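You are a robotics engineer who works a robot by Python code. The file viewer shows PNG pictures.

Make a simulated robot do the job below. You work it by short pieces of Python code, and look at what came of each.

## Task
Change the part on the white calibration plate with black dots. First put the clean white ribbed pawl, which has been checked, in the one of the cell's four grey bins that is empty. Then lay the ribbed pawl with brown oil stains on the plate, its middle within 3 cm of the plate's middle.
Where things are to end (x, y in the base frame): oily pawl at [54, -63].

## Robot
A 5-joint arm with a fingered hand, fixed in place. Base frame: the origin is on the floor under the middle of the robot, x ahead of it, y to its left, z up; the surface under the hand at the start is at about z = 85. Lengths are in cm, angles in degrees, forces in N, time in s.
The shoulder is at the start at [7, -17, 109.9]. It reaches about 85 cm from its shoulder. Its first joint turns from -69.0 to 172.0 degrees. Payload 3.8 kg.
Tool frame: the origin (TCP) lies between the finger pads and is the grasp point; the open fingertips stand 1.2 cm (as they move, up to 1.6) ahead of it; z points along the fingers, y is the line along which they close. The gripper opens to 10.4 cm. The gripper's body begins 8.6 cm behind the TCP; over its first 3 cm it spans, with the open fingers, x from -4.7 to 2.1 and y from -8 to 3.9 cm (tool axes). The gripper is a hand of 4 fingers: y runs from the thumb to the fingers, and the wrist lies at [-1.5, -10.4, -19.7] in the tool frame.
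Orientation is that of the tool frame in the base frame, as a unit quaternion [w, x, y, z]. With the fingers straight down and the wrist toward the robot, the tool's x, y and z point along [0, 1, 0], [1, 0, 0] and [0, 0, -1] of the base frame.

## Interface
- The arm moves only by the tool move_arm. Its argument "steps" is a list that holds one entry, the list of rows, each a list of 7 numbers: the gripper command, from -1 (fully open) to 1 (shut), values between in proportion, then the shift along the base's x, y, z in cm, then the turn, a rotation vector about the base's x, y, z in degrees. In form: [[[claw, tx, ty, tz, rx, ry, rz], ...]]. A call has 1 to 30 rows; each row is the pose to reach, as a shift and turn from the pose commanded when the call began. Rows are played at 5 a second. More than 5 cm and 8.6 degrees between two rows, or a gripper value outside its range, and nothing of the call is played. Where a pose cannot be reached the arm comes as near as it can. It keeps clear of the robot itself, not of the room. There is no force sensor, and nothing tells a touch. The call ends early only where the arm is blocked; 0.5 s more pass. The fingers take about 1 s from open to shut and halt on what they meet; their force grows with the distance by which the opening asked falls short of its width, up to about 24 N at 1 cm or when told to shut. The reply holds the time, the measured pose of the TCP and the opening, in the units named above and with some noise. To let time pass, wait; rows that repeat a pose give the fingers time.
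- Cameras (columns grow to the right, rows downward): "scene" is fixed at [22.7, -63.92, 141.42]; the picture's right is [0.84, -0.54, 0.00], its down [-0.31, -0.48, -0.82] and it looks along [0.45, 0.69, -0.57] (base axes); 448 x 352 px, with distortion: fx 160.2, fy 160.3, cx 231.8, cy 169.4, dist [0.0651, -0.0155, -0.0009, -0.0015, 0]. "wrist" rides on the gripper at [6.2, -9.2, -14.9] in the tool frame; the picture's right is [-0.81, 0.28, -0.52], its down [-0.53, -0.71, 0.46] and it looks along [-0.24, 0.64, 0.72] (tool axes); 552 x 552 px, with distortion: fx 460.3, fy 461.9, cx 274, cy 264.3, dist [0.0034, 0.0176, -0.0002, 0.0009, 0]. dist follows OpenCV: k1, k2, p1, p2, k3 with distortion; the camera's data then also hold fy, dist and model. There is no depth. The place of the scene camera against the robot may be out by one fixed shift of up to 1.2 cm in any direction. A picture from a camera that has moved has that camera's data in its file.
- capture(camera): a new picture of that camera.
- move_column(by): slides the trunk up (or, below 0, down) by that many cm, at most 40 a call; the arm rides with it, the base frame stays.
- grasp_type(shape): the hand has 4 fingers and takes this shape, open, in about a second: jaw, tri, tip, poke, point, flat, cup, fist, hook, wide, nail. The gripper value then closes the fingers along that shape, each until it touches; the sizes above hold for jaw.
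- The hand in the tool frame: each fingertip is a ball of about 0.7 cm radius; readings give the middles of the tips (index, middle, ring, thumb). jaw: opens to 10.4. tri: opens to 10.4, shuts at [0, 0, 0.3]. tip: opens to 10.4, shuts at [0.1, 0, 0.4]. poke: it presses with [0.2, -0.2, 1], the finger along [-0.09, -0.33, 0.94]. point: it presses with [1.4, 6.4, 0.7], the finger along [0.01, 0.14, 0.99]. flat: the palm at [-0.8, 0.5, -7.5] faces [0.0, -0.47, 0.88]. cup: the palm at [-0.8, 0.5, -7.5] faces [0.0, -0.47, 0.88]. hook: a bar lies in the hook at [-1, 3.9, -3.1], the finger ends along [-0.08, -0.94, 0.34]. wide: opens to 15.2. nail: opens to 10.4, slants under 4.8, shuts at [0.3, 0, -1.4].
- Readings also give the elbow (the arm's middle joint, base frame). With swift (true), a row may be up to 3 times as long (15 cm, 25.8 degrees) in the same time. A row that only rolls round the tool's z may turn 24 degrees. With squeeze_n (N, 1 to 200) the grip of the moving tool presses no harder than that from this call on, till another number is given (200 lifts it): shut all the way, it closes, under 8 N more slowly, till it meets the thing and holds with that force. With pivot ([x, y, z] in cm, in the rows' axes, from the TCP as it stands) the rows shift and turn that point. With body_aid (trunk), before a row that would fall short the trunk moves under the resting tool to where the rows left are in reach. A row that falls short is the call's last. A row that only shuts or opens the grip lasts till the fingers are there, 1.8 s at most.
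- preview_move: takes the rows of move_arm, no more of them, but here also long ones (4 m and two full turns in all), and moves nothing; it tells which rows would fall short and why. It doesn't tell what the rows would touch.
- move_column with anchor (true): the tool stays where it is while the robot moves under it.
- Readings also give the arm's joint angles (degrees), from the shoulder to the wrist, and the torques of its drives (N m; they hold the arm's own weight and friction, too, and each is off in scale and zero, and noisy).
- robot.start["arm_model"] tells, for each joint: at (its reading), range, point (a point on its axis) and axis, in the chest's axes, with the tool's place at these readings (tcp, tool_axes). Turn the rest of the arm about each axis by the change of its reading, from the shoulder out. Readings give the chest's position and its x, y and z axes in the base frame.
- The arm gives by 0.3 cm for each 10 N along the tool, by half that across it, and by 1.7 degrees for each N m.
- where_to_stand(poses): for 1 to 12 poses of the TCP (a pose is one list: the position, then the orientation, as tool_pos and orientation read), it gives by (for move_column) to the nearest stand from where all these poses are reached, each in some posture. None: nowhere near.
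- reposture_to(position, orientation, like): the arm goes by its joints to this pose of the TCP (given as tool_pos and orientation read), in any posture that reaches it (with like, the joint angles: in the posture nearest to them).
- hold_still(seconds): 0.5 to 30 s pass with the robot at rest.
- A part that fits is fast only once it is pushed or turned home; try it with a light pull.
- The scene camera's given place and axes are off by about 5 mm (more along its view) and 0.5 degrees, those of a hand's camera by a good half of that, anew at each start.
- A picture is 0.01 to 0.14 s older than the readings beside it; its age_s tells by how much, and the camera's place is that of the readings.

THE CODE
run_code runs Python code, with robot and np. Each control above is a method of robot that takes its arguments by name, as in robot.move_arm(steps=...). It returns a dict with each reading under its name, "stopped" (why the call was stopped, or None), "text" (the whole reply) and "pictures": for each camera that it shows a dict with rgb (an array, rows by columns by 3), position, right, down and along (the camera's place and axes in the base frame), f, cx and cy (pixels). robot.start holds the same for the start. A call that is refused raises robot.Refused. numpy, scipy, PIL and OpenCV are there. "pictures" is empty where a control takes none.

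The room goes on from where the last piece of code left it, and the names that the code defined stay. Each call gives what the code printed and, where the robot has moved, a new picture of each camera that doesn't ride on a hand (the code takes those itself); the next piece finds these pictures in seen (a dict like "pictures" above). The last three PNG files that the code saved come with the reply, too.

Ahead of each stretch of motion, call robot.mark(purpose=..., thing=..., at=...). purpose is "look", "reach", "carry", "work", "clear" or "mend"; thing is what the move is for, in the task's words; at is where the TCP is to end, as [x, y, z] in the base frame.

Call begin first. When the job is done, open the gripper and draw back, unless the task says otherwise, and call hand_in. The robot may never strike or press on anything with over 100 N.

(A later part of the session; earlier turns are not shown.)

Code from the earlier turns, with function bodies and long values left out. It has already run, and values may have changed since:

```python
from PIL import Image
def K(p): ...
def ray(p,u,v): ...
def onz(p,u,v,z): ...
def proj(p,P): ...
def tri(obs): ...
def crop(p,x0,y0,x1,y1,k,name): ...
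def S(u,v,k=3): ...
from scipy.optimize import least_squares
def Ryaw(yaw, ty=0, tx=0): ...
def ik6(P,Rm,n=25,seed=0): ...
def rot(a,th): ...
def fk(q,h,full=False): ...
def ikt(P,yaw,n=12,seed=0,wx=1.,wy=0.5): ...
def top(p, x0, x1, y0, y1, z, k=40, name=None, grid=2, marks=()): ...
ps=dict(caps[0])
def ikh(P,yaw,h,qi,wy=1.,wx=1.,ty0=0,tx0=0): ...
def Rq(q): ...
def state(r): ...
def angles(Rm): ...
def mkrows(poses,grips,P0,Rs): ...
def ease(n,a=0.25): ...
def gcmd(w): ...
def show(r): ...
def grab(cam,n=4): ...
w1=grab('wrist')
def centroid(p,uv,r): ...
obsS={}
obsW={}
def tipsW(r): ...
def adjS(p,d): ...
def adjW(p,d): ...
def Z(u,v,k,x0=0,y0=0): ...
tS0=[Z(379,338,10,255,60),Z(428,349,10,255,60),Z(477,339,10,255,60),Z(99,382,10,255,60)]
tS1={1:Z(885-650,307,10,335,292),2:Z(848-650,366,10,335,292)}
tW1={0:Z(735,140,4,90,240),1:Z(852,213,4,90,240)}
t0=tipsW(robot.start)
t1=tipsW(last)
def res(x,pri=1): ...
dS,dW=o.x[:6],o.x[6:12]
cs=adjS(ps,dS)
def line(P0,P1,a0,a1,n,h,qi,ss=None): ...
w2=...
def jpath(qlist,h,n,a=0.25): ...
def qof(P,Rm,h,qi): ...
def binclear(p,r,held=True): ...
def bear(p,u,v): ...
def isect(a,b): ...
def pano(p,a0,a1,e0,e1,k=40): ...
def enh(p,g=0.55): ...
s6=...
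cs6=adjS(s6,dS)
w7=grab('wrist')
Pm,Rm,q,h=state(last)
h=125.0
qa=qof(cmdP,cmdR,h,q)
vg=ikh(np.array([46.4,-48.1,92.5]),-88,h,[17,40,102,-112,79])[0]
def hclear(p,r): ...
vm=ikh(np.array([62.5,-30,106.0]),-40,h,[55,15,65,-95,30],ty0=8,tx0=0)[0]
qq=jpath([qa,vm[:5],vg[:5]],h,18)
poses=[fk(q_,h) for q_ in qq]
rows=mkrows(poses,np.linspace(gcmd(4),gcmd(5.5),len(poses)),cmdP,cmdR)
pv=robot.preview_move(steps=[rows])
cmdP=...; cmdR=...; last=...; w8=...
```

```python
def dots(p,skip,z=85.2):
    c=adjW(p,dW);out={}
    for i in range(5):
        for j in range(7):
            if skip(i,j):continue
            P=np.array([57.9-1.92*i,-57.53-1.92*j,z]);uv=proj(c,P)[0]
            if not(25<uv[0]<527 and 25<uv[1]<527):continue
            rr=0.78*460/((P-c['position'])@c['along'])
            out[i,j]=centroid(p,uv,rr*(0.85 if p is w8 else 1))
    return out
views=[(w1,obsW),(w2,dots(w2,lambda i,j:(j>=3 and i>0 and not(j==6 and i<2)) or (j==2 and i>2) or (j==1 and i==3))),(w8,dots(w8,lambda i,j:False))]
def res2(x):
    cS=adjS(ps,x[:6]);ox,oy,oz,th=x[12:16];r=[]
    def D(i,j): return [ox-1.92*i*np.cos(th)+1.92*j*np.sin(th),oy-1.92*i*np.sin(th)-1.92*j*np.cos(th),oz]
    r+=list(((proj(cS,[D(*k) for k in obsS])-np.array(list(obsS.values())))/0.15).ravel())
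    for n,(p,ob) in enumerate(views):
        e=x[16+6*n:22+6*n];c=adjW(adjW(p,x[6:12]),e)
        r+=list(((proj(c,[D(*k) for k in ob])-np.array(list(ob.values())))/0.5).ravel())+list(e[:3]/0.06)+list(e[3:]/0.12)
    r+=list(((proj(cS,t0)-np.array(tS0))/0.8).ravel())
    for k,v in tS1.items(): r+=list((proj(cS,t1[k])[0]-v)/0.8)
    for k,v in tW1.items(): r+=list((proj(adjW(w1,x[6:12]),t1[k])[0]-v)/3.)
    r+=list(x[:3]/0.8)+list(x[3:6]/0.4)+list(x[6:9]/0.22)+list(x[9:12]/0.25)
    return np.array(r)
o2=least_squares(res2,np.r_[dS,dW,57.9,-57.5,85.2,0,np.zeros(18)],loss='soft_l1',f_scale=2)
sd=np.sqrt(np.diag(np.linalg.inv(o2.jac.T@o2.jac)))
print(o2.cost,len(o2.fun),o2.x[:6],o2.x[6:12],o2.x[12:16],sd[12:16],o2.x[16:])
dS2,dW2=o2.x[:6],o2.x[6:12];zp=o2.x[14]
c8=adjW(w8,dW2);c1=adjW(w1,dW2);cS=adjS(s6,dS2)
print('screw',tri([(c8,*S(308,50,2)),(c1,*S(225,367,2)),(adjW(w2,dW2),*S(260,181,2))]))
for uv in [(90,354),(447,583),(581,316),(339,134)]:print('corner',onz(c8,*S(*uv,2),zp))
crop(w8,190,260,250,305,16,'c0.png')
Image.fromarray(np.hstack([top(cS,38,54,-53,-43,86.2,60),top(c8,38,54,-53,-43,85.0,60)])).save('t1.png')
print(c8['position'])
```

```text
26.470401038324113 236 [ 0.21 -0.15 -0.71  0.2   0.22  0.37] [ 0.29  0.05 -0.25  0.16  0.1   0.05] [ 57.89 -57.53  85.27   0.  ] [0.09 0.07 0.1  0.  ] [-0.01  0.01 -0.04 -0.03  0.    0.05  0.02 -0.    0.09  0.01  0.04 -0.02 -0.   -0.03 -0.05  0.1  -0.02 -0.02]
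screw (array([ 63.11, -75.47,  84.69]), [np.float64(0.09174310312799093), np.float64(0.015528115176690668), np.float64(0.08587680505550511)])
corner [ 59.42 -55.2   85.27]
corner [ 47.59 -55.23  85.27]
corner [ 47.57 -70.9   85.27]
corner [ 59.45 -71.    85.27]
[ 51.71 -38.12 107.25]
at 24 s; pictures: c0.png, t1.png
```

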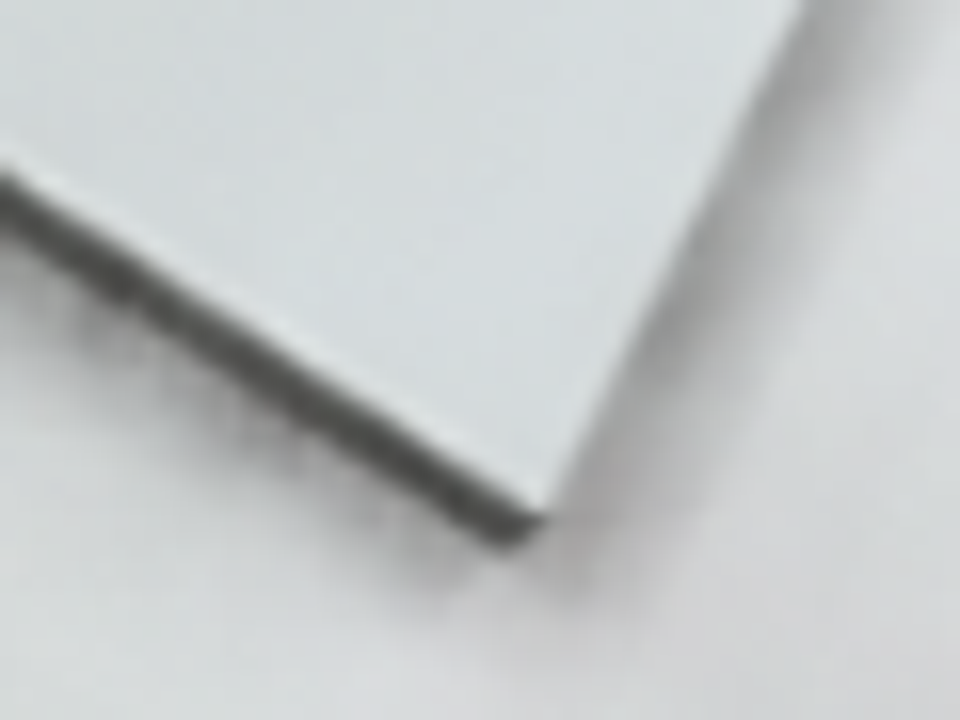

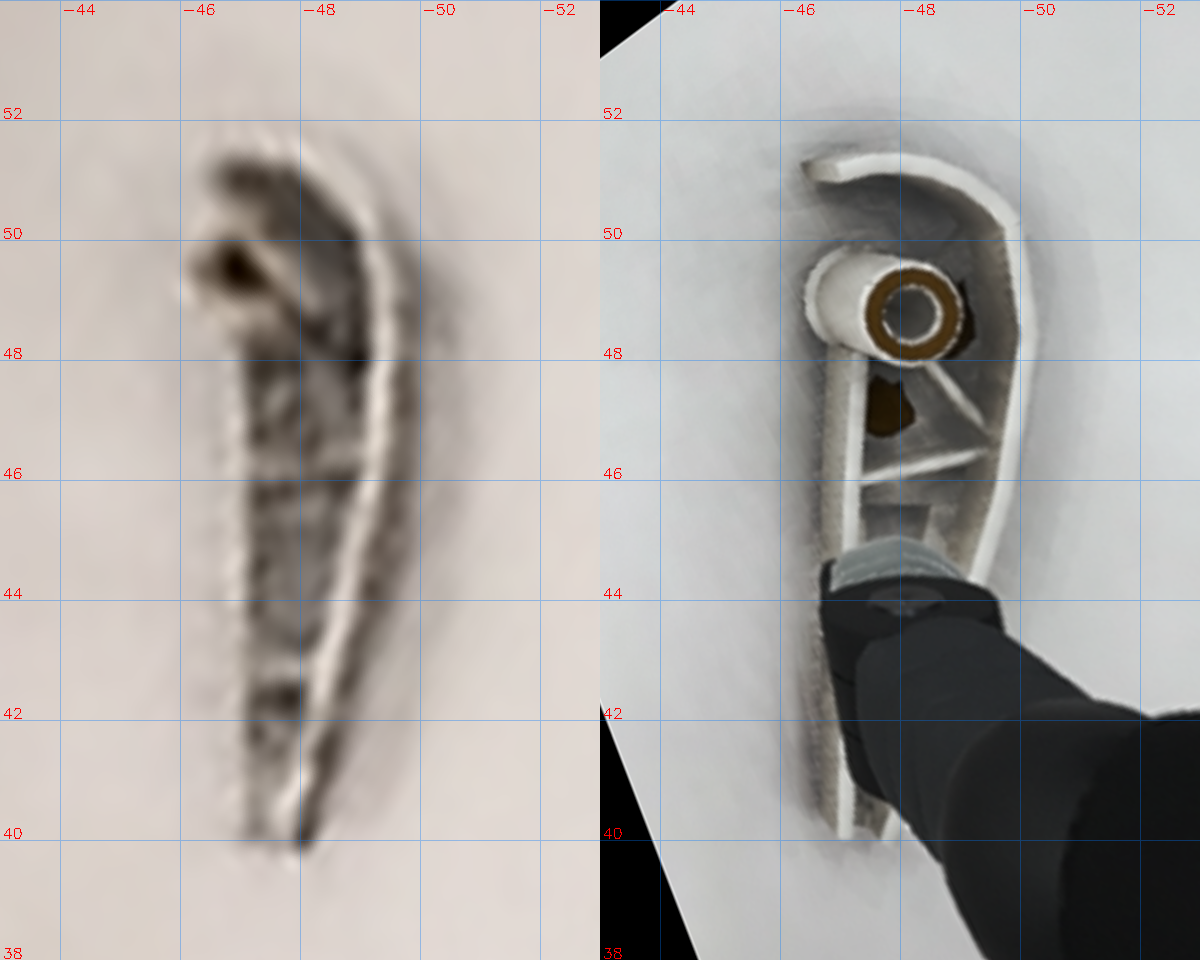

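```python
Pm,Rm,q,h=state(last);h=125.0;qa=qof(cmdP,cmdR,h,q)
G2=np.array([46.7,-47.98,86.03])
poses,qq=line(cmdP,G2,angles(cmdR),[-88,1.5,-1.5],6,h,qa)
for (p,r),q_ in zip(poses,qq):print(p,angles(r),q_)
rows=mkrows(poses,np.linspace(gcmd(5.2),gcmd(4.6),6),cmdP,cmdR)
pv=robot.preview_move(steps=[rows]);print(pv['text'])
if 'every row is in reach' in pv['text']:
    robot.mark(purpose='reach',thing='ribbed pawl with brown oil stains',at=G2.tolist())
    last=robot.move_arm(steps=[rows]);show(last);cmdP,cmdR=poses[-1]
    print(tipsW(last))
    w9=grab('wrist');Image.fromarray(w9['rgb']).resize((1104,1104),Image.LANCZOS).save('w1.png')
    top(adjW(w9,dW2),38,54,-54,-42,85.0,60,'t1.png',marks=tipsW(last));
```

```text
[ 46.41 -48.09  92.22] [-88.     1.3   -2.08] [  17.46   39.91  101.34 -112.59   78.15]
[ 46.47 -48.07  90.92] [-88.     1.49  -1.65] [  16.5    39.33  100.17 -110.62   78.98]
[ 46.55 -48.04  89.26] [-88.     1.74  -1.05] [  15.41   38.58   98.55 -108.07   79.94]
[ 46.63 -48.01  87.6 ] [-88.     1.99  -0.39] [  14.46   37.8    96.77 -105.46   80.79]
[ 46.69 -47.99  86.31] [-88.     2.18   0.15] [  13.83   37.18   95.26 -103.38   81.38]
[ 46.7  -47.98  86.03] [-88.     2.22   0.27] [  13.7    37.04   94.92 -102.93   81.5 ]
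rows 6 max step 1.66 max turn 0.7
every row is in reach
fingertips at the last pose, as now bent (base frame): [[47.4, -51.4, 85.6], [45.7, -51.5, 85.6], [44.0, -51.7, 85.9], [46.6, -44.6, 85.7]]
stopped None t 25.7 P [ 46.55 -48.11  86.26] ang [-87.82   2.52  -0.16] q [  13.5   37.3   95.2 -102.8   81.6] h 125.11 gap 4.64 
 tips [[0.61, 2.99, 0.41], [-1.06, 3.01, 0.44], [-2.8, 3.13, 0.0], [0.03, -3.1, 0.27]] tq [7.15, 9.61, 0.24, 3.3, 0.14, 0.1, -0.01] fk [ 46.67 -48.12  86.27]
[[ 47.29 -51.08  85.89]
 [ 45.63 -51.16  85.78]
 [ 43.87 -51.34  86.15]
 [ 46.47 -45.01  85.98]]
at 26 s; pictures: scene, w1.png, t1.png
```

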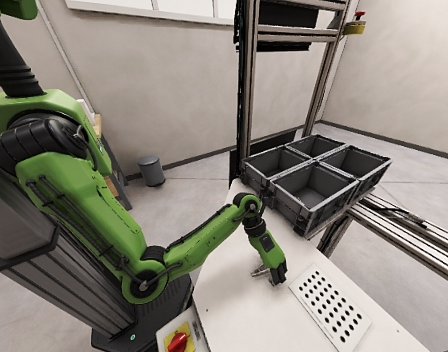

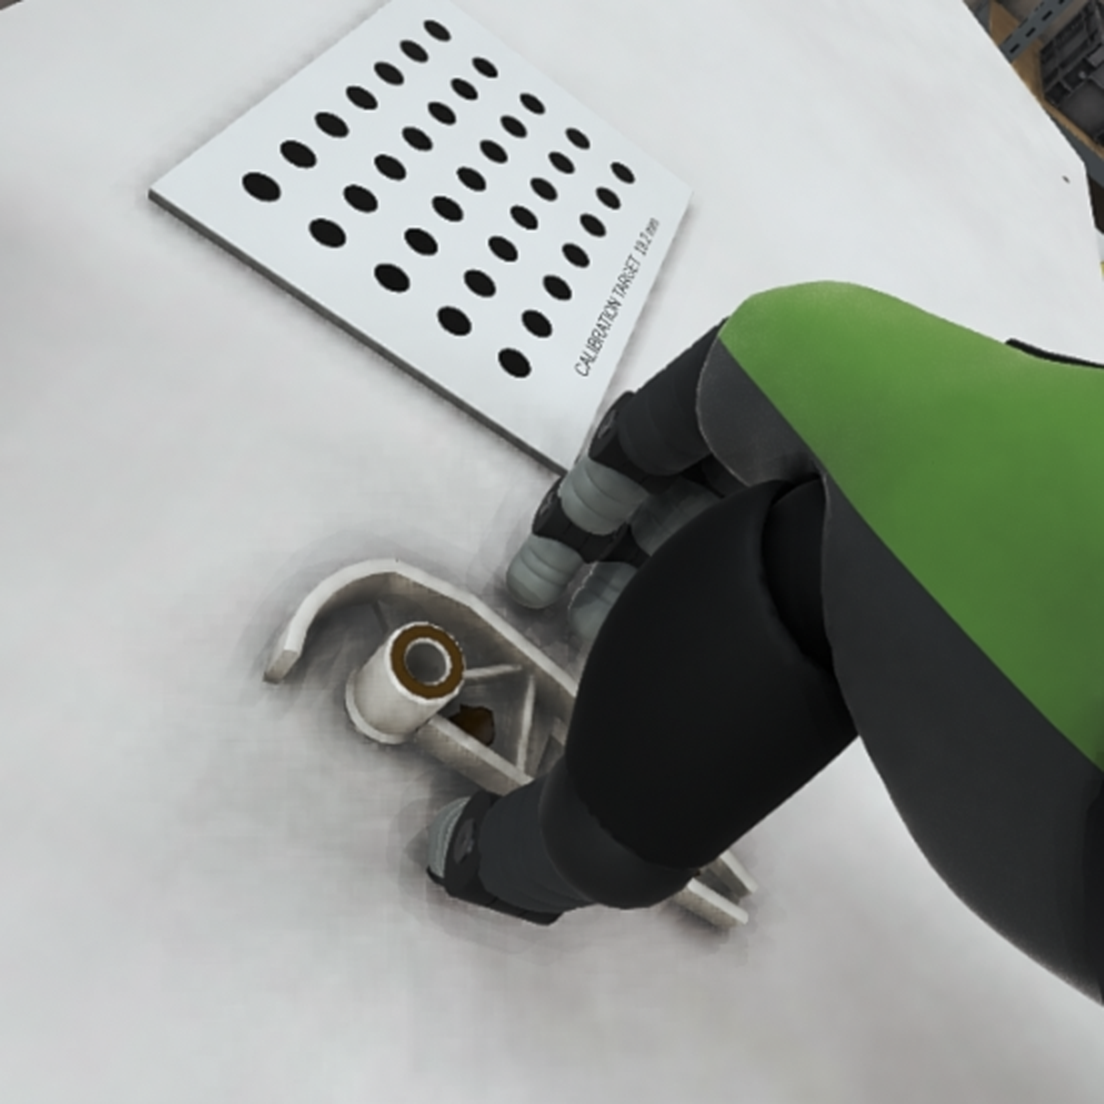

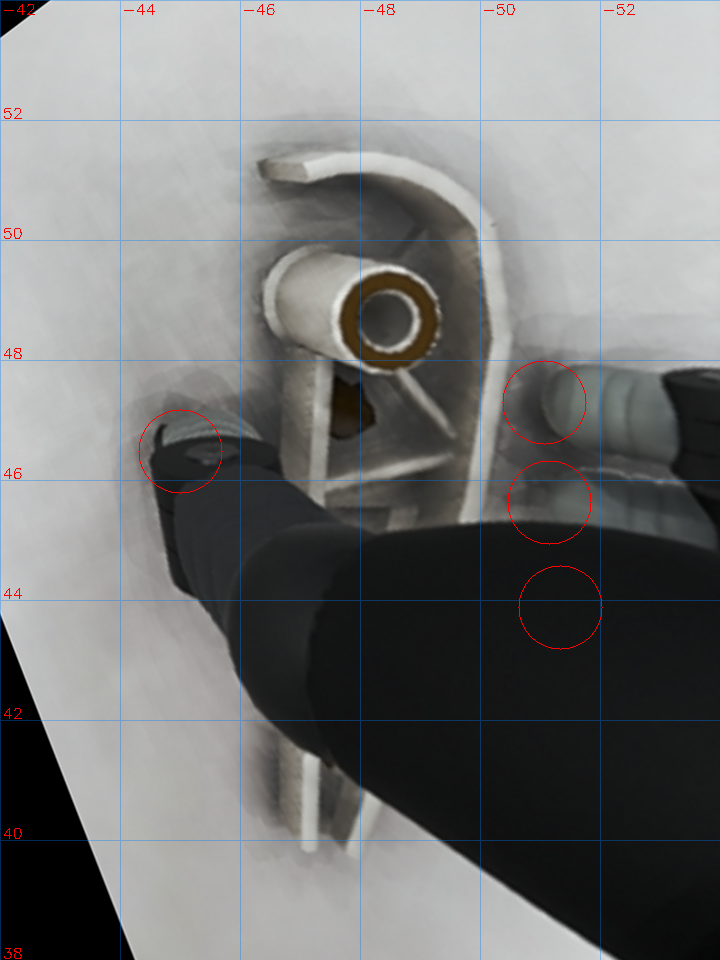

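```python
qa=qof(cmdP,cmdR,h,state(last)[2])
x,e=ikh(np.array([46.8,-47.95,86.1]),-85,h,qa,ty0=3.5,tx0=-3);print(x,e)
pz=fk(x[:5],h)
rows=mkrows([pz,pz],[gcmd(4.0),1],cmdP,cmdR)
robot.mark(purpose='reach',thing='ribbed pawl with brown oil stains',at=[46.8,-47.95,86.2])
last=robot.move_arm(steps=[rows],squeeze_n=8);show(last);cmdP,cmdR=pz
print(tipsW(last))
w10=grab('wrist');Image.fromarray(w10['rgb']).resize((1104,1104),Image.LANCZOS).save('w1.png')
top(adjW(w10,dW2),38,54,-54,-42,86.2,60,'t1.png',marks=tipsW(last));
```

```text
[ 11.25  37.86  97.43 -99.97  81.7    4.14  -1.35] 8.102190551681487e-05
rows 2 max step 0.13 max turn 3.84
stopped None t 26.6 P [ 46.71 -48.18  86.13] ang [-85.25   3.96  -1.43] q [  11.4   37.9   97.2 -100.    81.7] h 125.06 gap 3.5 
 tips [[0.57, 2.17, 0.33], [-1.13, 2.4, 0.36], [-2.77, 2.21, -0.05], [0.13, -1.69, 0.07]] tq [7.14, 12.45, 0.22, 4.44, 0.14, 0.28, 0.09] fk [ 46.82 -48.05  86.18]
[[ 47.48 -50.3   85.89]
 [ 45.81 -50.67  85.75]
 [ 44.13 -50.61  86.04]
 [ 46.71 -46.49  86.03]]
at 27 s; pictures: scene, w1.png, t1.png
```

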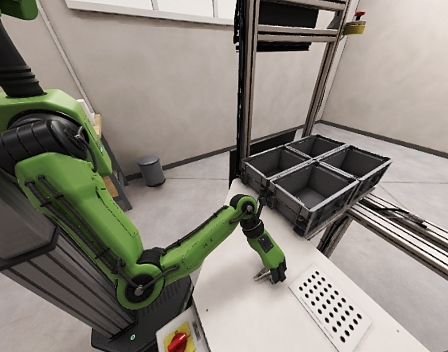

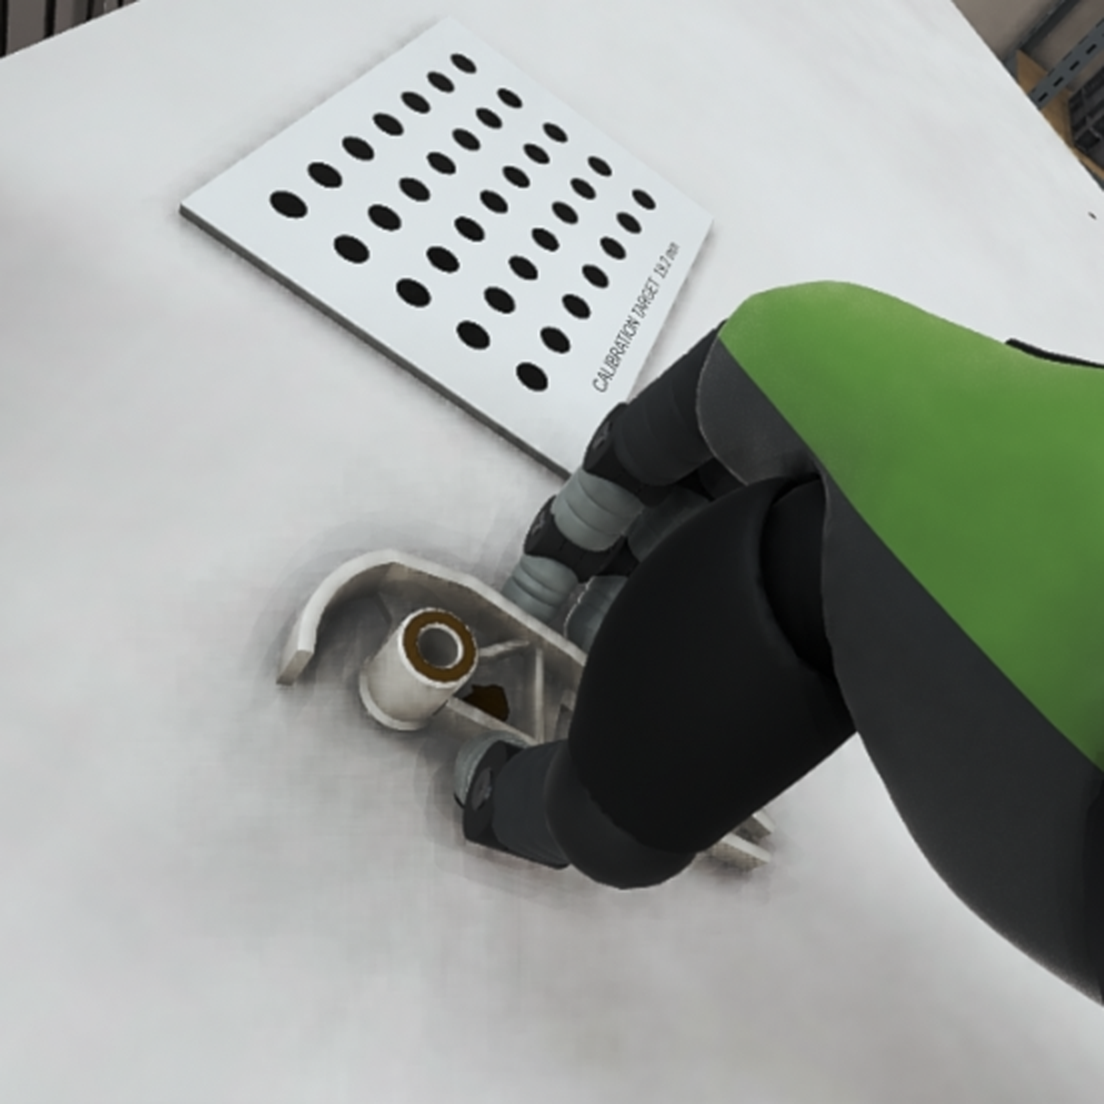

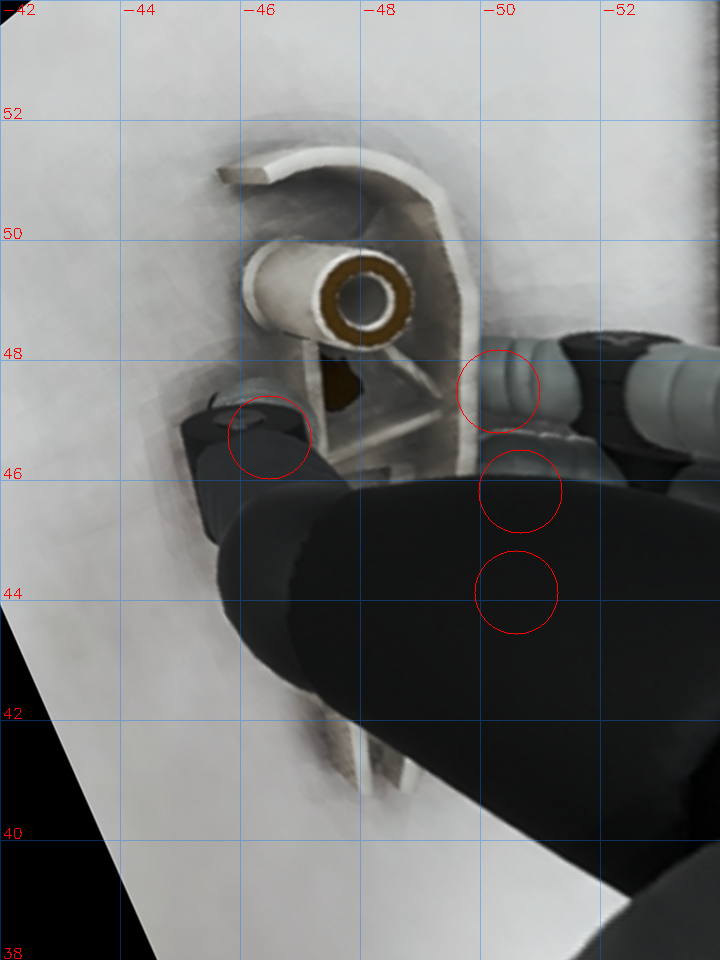

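```python
qa=qof(cmdP,cmdR,h,state(last)[2])
poses,qq=line(cmdP,np.array([46.9,-48.2,88.6]),angles(cmdR),[-85,3.5,-2],5,h,qa,ss=[0.08,0.16,0.45,0.85,1.0])
rows=mkrows(poses,[1]*5,cmdP,cmdR)
robot.mark(purpose='carry',thing='ribbed pawl with brown oil stains',at=[46.9,-48.2,88.6])
last=robot.move_arm(steps=[rows]);show(last);cmdP,cmdR=poses[-1]
w11=grab('wrist',1);Image.fromarray(w11['rgb']).resize((1104,1104),Image.LANCZOS).save('w1.png')
```

```text
rows 5 max step 1.01 max turn 0.49
stopped None t 27.9 P [ 46.84 -48.14  88.49] ang [-85.11   3.46  -2.33] q [  13.2   39.    99.4 -103.9   80.1] h 125.06 gap 2.39 
 tips [[0.65, 1.98, 0.37], [-1.07, 2.01, 0.43], [-2.77, 1.72, 0.11], [0.08, -1.74, 0.13]] tq [8.19, 12.72, 0.25, 4.22, 0.12, 0.26, 0.02] fk [ 46.91 -48.21  88.69]
at 28 s; pictures: scene, w1.png
```

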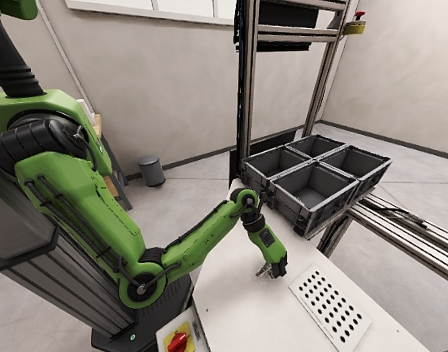

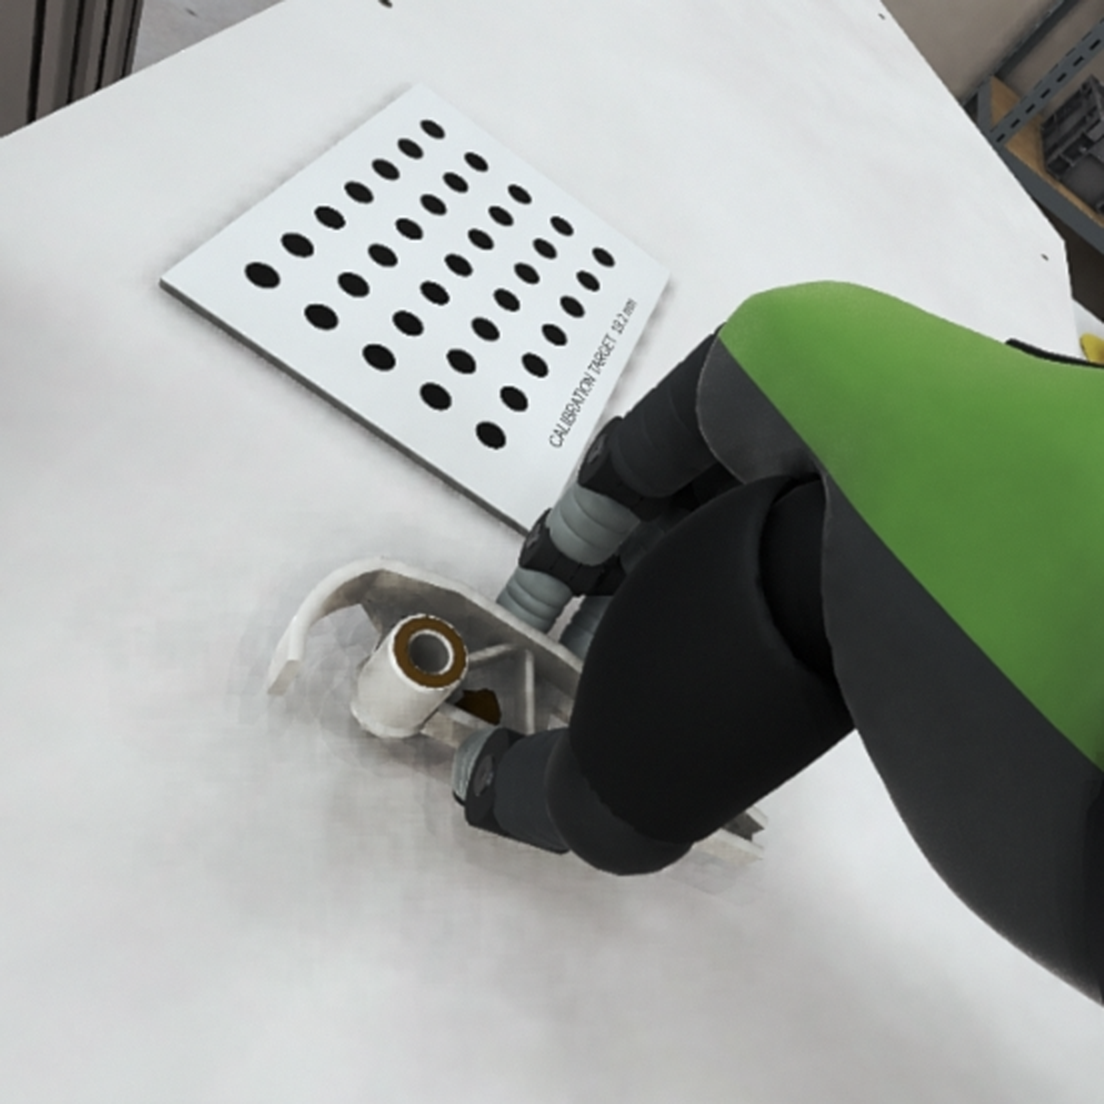

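```python
qa=qof(cmdP,cmdR,h,state(last)[2])
E=np.array([54.2,-62.95,86.55])
B=[cmdP.copy(),cmdP+[2,-4,1.0],E+[0,0,4.0],E]
u=np.linspace(0,1,300)[:,None];C=(1-u)**3*B[0]+3*u*(1-u)**2*B[1]+3*u*u*(1-u)*B[2]+u**3*B[3]
d=np.r_[0,np.cumsum(np.linalg.norm(np.diff(C,axis=0),axis=1))]
poses=[];qi=qa;a0=angles(cmdR);a1=np.array([-82,4,-1.5])
for s in ease(12,0.4):
    P=np.array([np.interp(s*d[-1],d,C[:,k]) for k in range(3)]);a=a0+(a1-a0)*s
    x,e=ikh(P,a[0],h,qi,ty0=a[1],tx0=a[2]);qi=x[:5];poses.append(fk(qi,h));print(P,angles(poses[-1][1]),qi)
rows=mkrows(poses,[1]*len(poses),cmdP,cmdR)
pv=robot.preview_move(steps=[rows]);print(pv['text'])
if 'every row is in reach' in pv['text']:
    robot.mark(purpose='carry',thing='ribbed pawl with brown oil stains',at=E.tolist())
    last=robot.move_arm(steps=[rows]);show(last);cmdP,cmdR=poses[-1]
    w12=grab('wrist',1);Image.fromarray(w12['rgb']).resize((1104,1104),Image.LANCZOS).save('w1.png')
    top(adjW(w12,dW2),45,62,-73,-54,85.27,50,'t1.png',marks=tipsW(last));
```

```text
[ 46.94 -48.28  88.62] [-84.99   3.35  -2.35] [  13.28   39.02   99.22 -103.79   79.86]
[ 47.18 -48.77  88.73] [-84.89   3.25  -2.58] [  13.83   39.27   98.24 -103.21   79.37]
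[ 47.76 -49.93  88.95] [-84.67   3.04  -3.05] [  15.14   39.8    95.81 -101.72   78.18]
[ 48.66 -51.73  89.21] [-84.32   2.74  -3.6 ] [ 17.28  40.5   91.72 -99.16  76.27]
[ 49.73 -53.9   89.41] [-83.92   2.44  -3.99] [ 20.09  41.12  86.32 -95.75  73.86]
[ 50.82 -56.1   89.47] [-83.5    2.26  -4.07] [ 23.3   41.53  80.13 -91.82  71.27]
[ 51.91 -58.31  89.36] [-83.08   2.26  -3.81] [ 26.94  41.73  73.05 -87.3   68.55]
[ 52.97 -60.45  88.97] [-82.67   2.53  -3.21] [ 31.    41.71  64.94 -82.02  65.82]
[ 53.79 -62.12  88.18] [-82.33   3.1   -2.44] [ 34.65  41.46  57.04 -76.6   63.7 ]
[ 54.15 -62.85  87.18] [-82.11   3.6   -1.89] [ 36.42  41.1   52.14 -72.81  62.88]
[ 54.2  -62.95  86.64] [-82.01   3.77  -1.72] [ 36.62  40.89  50.78 -71.52  62.85]
[ 54.2  -62.95  86.55] [-82.     3.79  -1.7 ] [ 36.62  40.86  50.64 -71.35  62.87]
rows 12 max step 2.46 max turn 1.03
every row is in reach
fingertips at the last pose, as now bent (base frame): [[55.1, -64.9, 86.3], [53.4, -65.2, 86.1], [51.7, -65.1, 86.3], [54.1, -61.3, 86.3]]
stopped None t 30.7 P [ 54.22 -63.    86.68] ang [-81.8    3.78  -1.77] q [ 36.9  40.9  50.2 -71.1  62.5] h 125.07 gap 2.42 
 tips [[0.65, 1.98, 0.37], [-1.07, 2.01, 0.43], [-2.77, 1.72, 0.11], [0.08, -1.74, 0.13]] tq [10.65, 11.48, 0.18, 4.37, 0.15, 0.47, 0.02] fk [ 54.23 -63.07  86.66]
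at 31 s; pictures: scene, w1.png, t1.png
```

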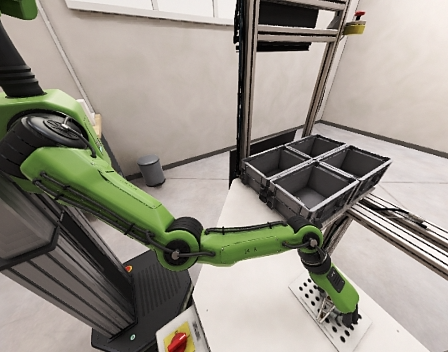

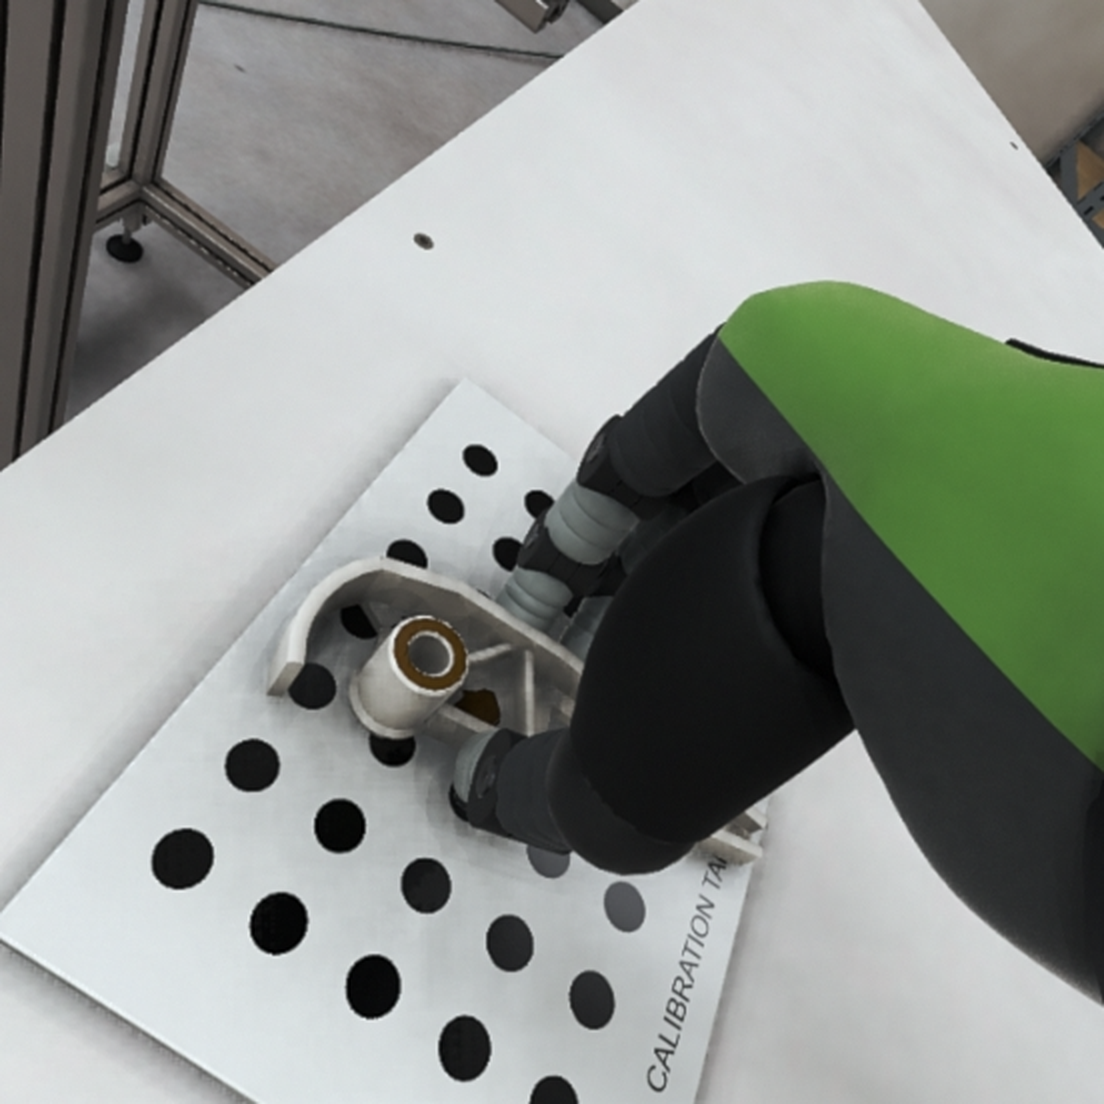

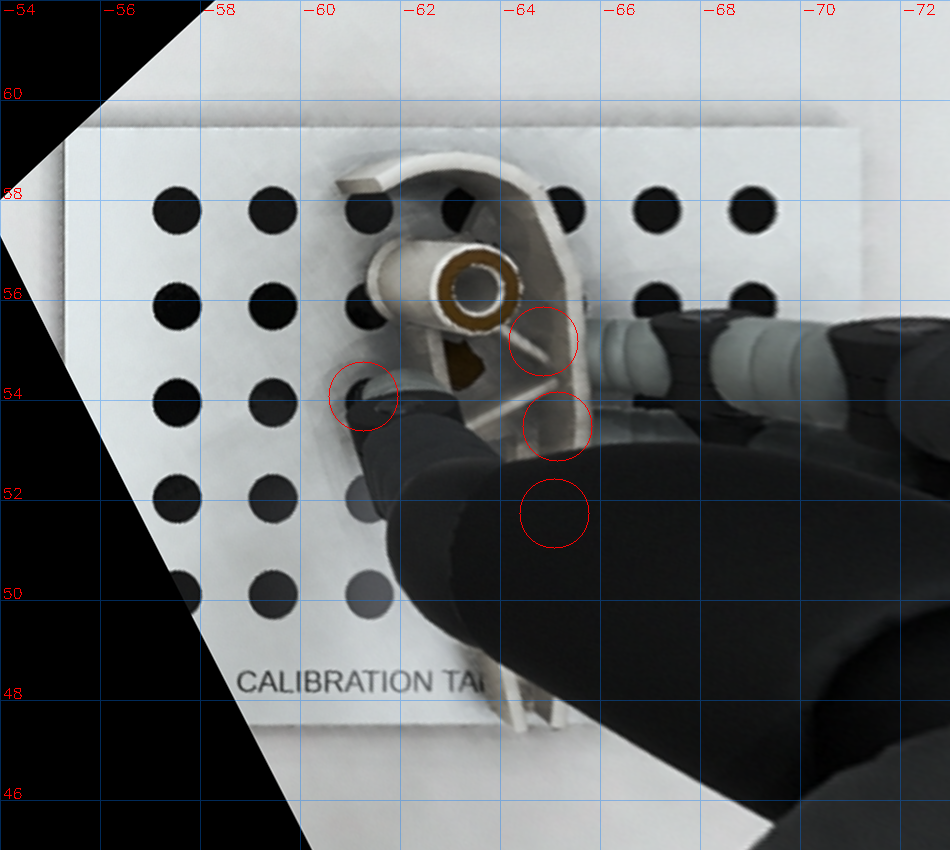

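```python
qa=qof(cmdP,cmdR,h,state(last)[2])
U=np.array([53.5,-62.0,102.0])
poses,qq=line(cmdP,U,angles(cmdR),[-82,3,0],8,h,qa)
poses=[(cmdP.copy(),cmdR.copy())]+poses
rows=mkrows(poses,[gcmd(5)]+list(np.linspace(gcmd(5),-1,8)),cmdP,cmdR)
pv=robot.preview_move(steps=[rows]);print(pv['text'])
if 'every row is in reach' in pv['text']:
    robot.mark(purpose='clear',thing='ribbed pawl with brown oil stains',at=U.tolist())
    last=robot.move_arm(steps=[rows]);show(last);cmdP,cmdR=poses[-1]
    w13=grab('wrist');Image.fromarray(w13['rgb']).resize((1104,1104),Image.LANCZOS).save('w1.png')
    s13=grab('scene');Image.fromarray(s13['rgb']).resize((1344,1056),Image.LANCZOS).save('s1.png')
    Image.fromarray(np.hstack([top(adjS(s13,dS2),45,62,-73,-54,86.3,34),top(adjW(w13,dW2),45,62,-73,-54,86.3,34)])).save('t1.png')
```

```text
rows 9 max step 2.98 max turn 1.1
every row is in reach
fingertips at the last pose, as now bent (base frame): [[54.4, -64.0, 101.7], [52.7, -64.2, 101.7], [51.0, -64.2, 101.9], [53.4, -60.4, 101.8]]
stopped None t 33.7 P [ 53.59 -62.14 102.12] ang [-82.2    0.01  -1.49] q [ 46.2  45.5  65.7 -96.1  52.7] h 125.06 gap 10.36 
 tips [[0.72, 5.88, 0.28], [-1.19, 5.9, 0.39], [-2.68, 6.05, 0.07], [-0.09, -5.92, 0.21]] tq [11.79, 12.24, 0.33, 4.83, 0.11, 0.46, 0.03] fk [ 53.53 -62.02 102.07]
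at 34 s; pictures: scene, w1.png, s1.png, t1.png
```

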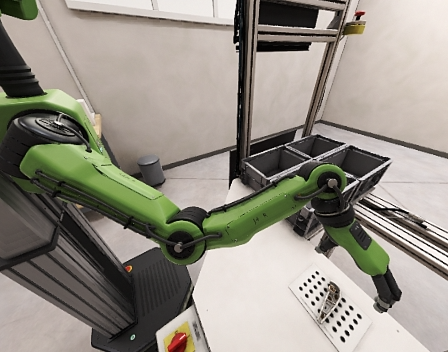

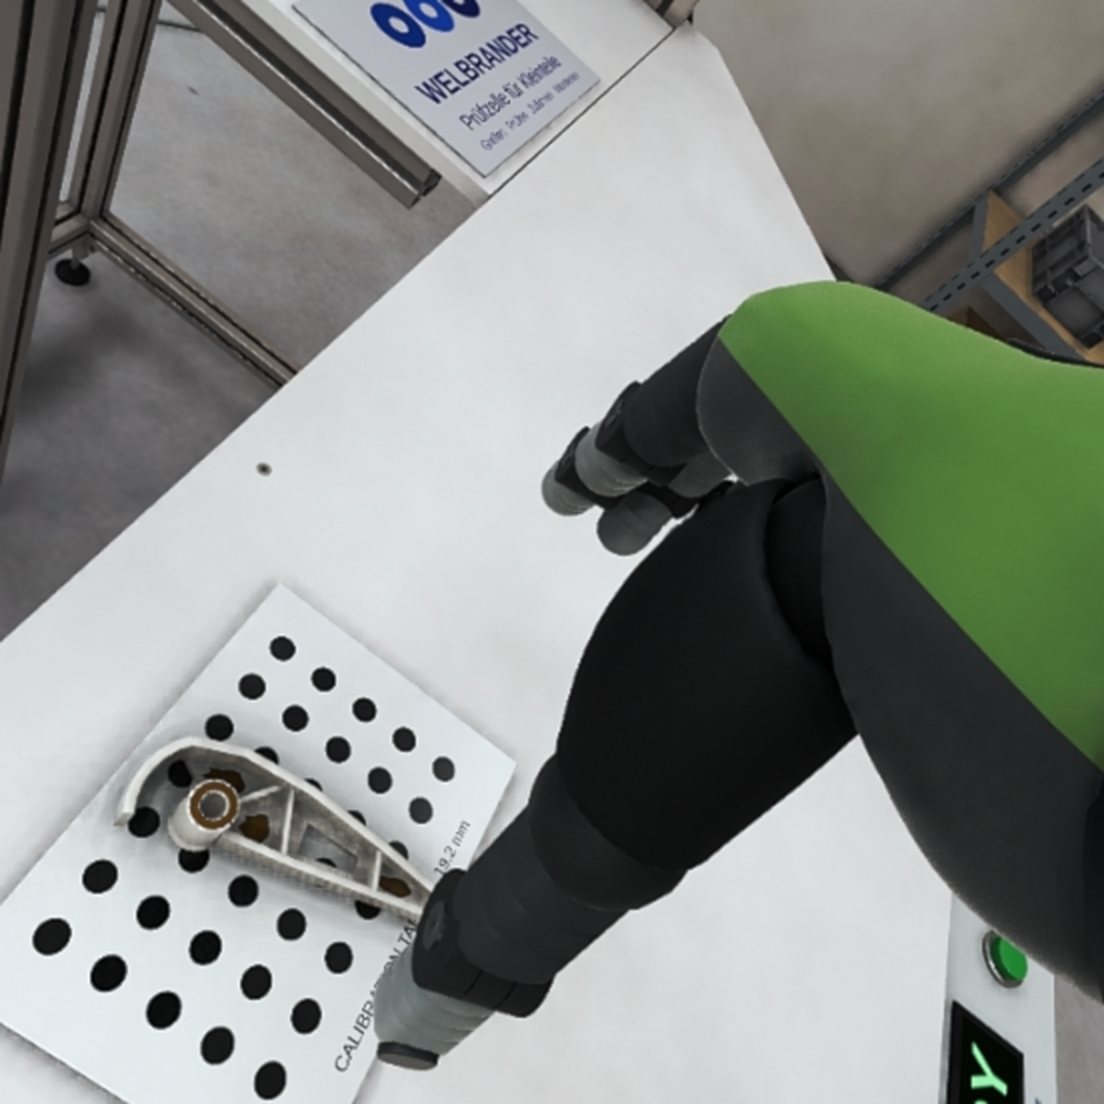

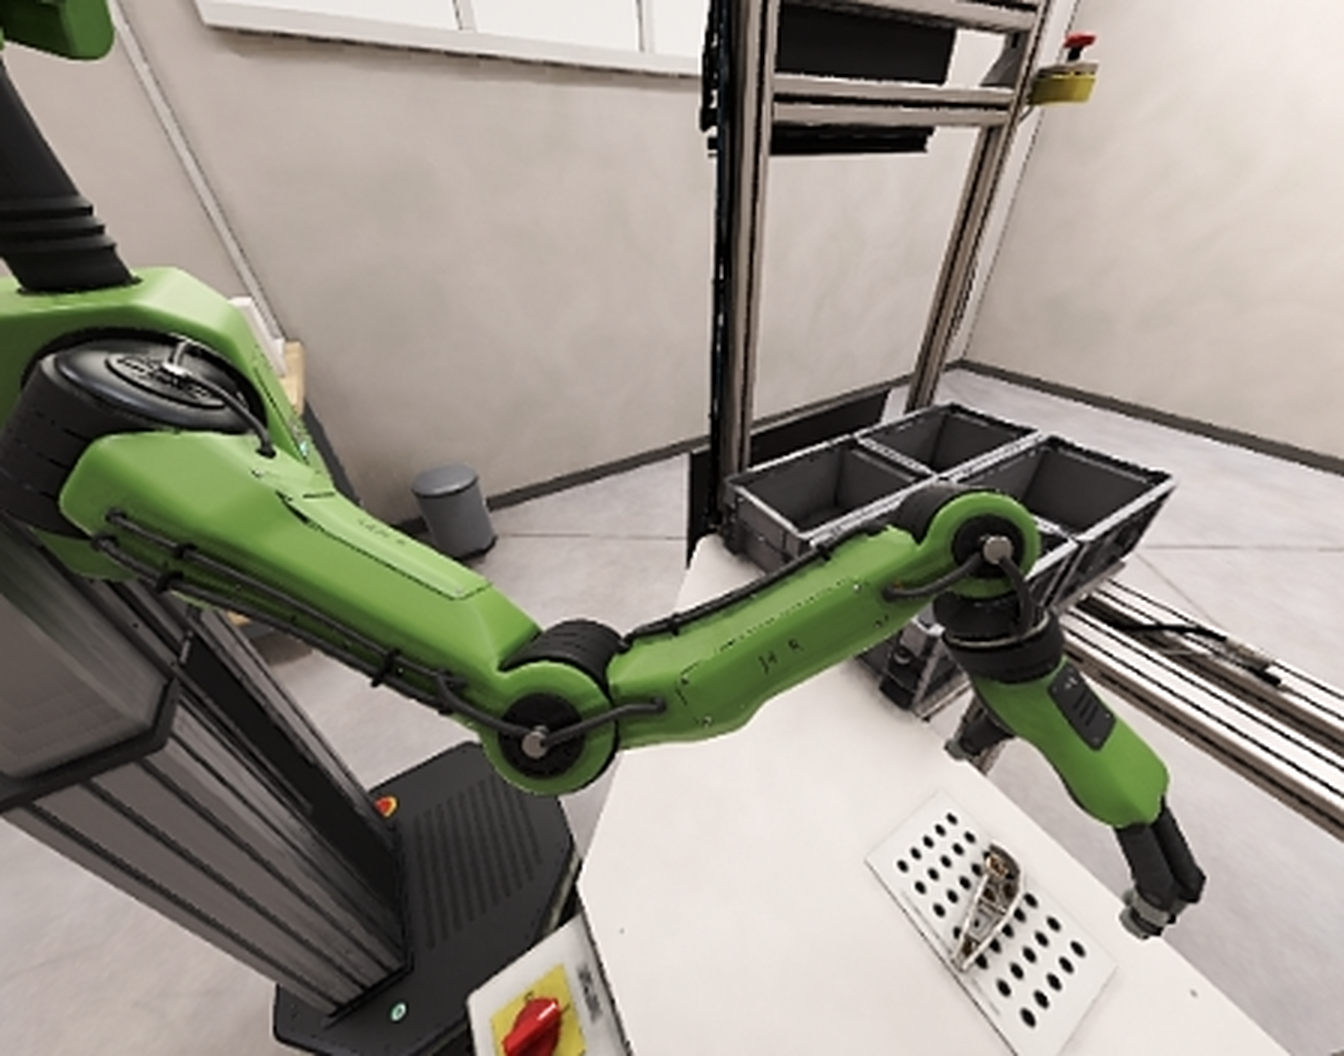

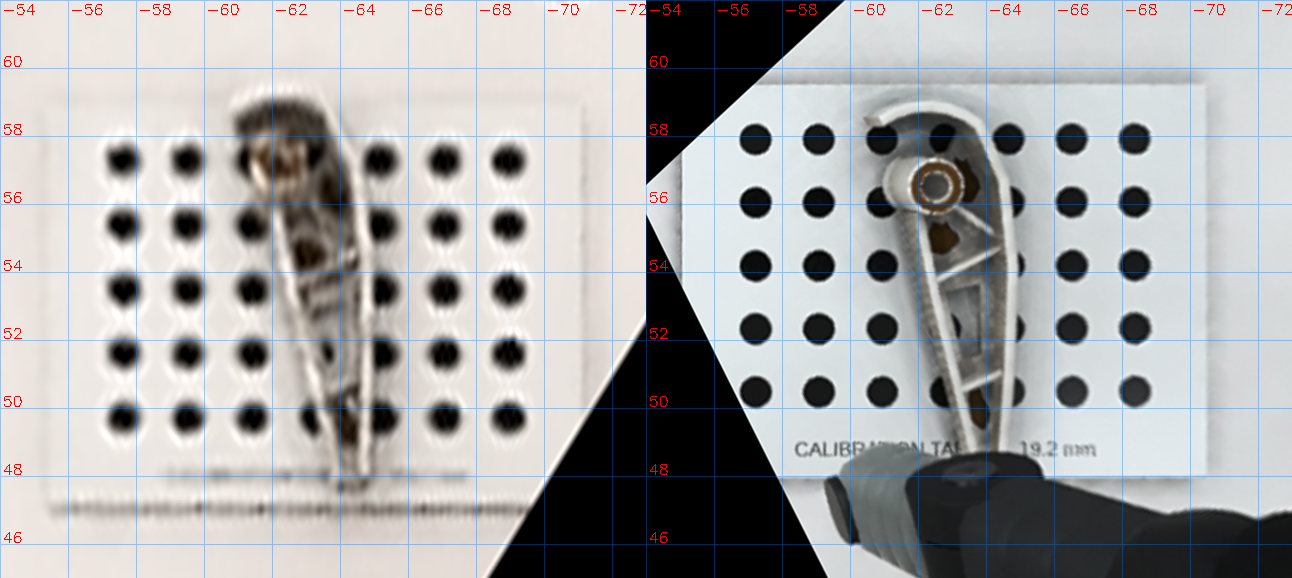

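Request:
hand_in()

```text
Handed in.
```

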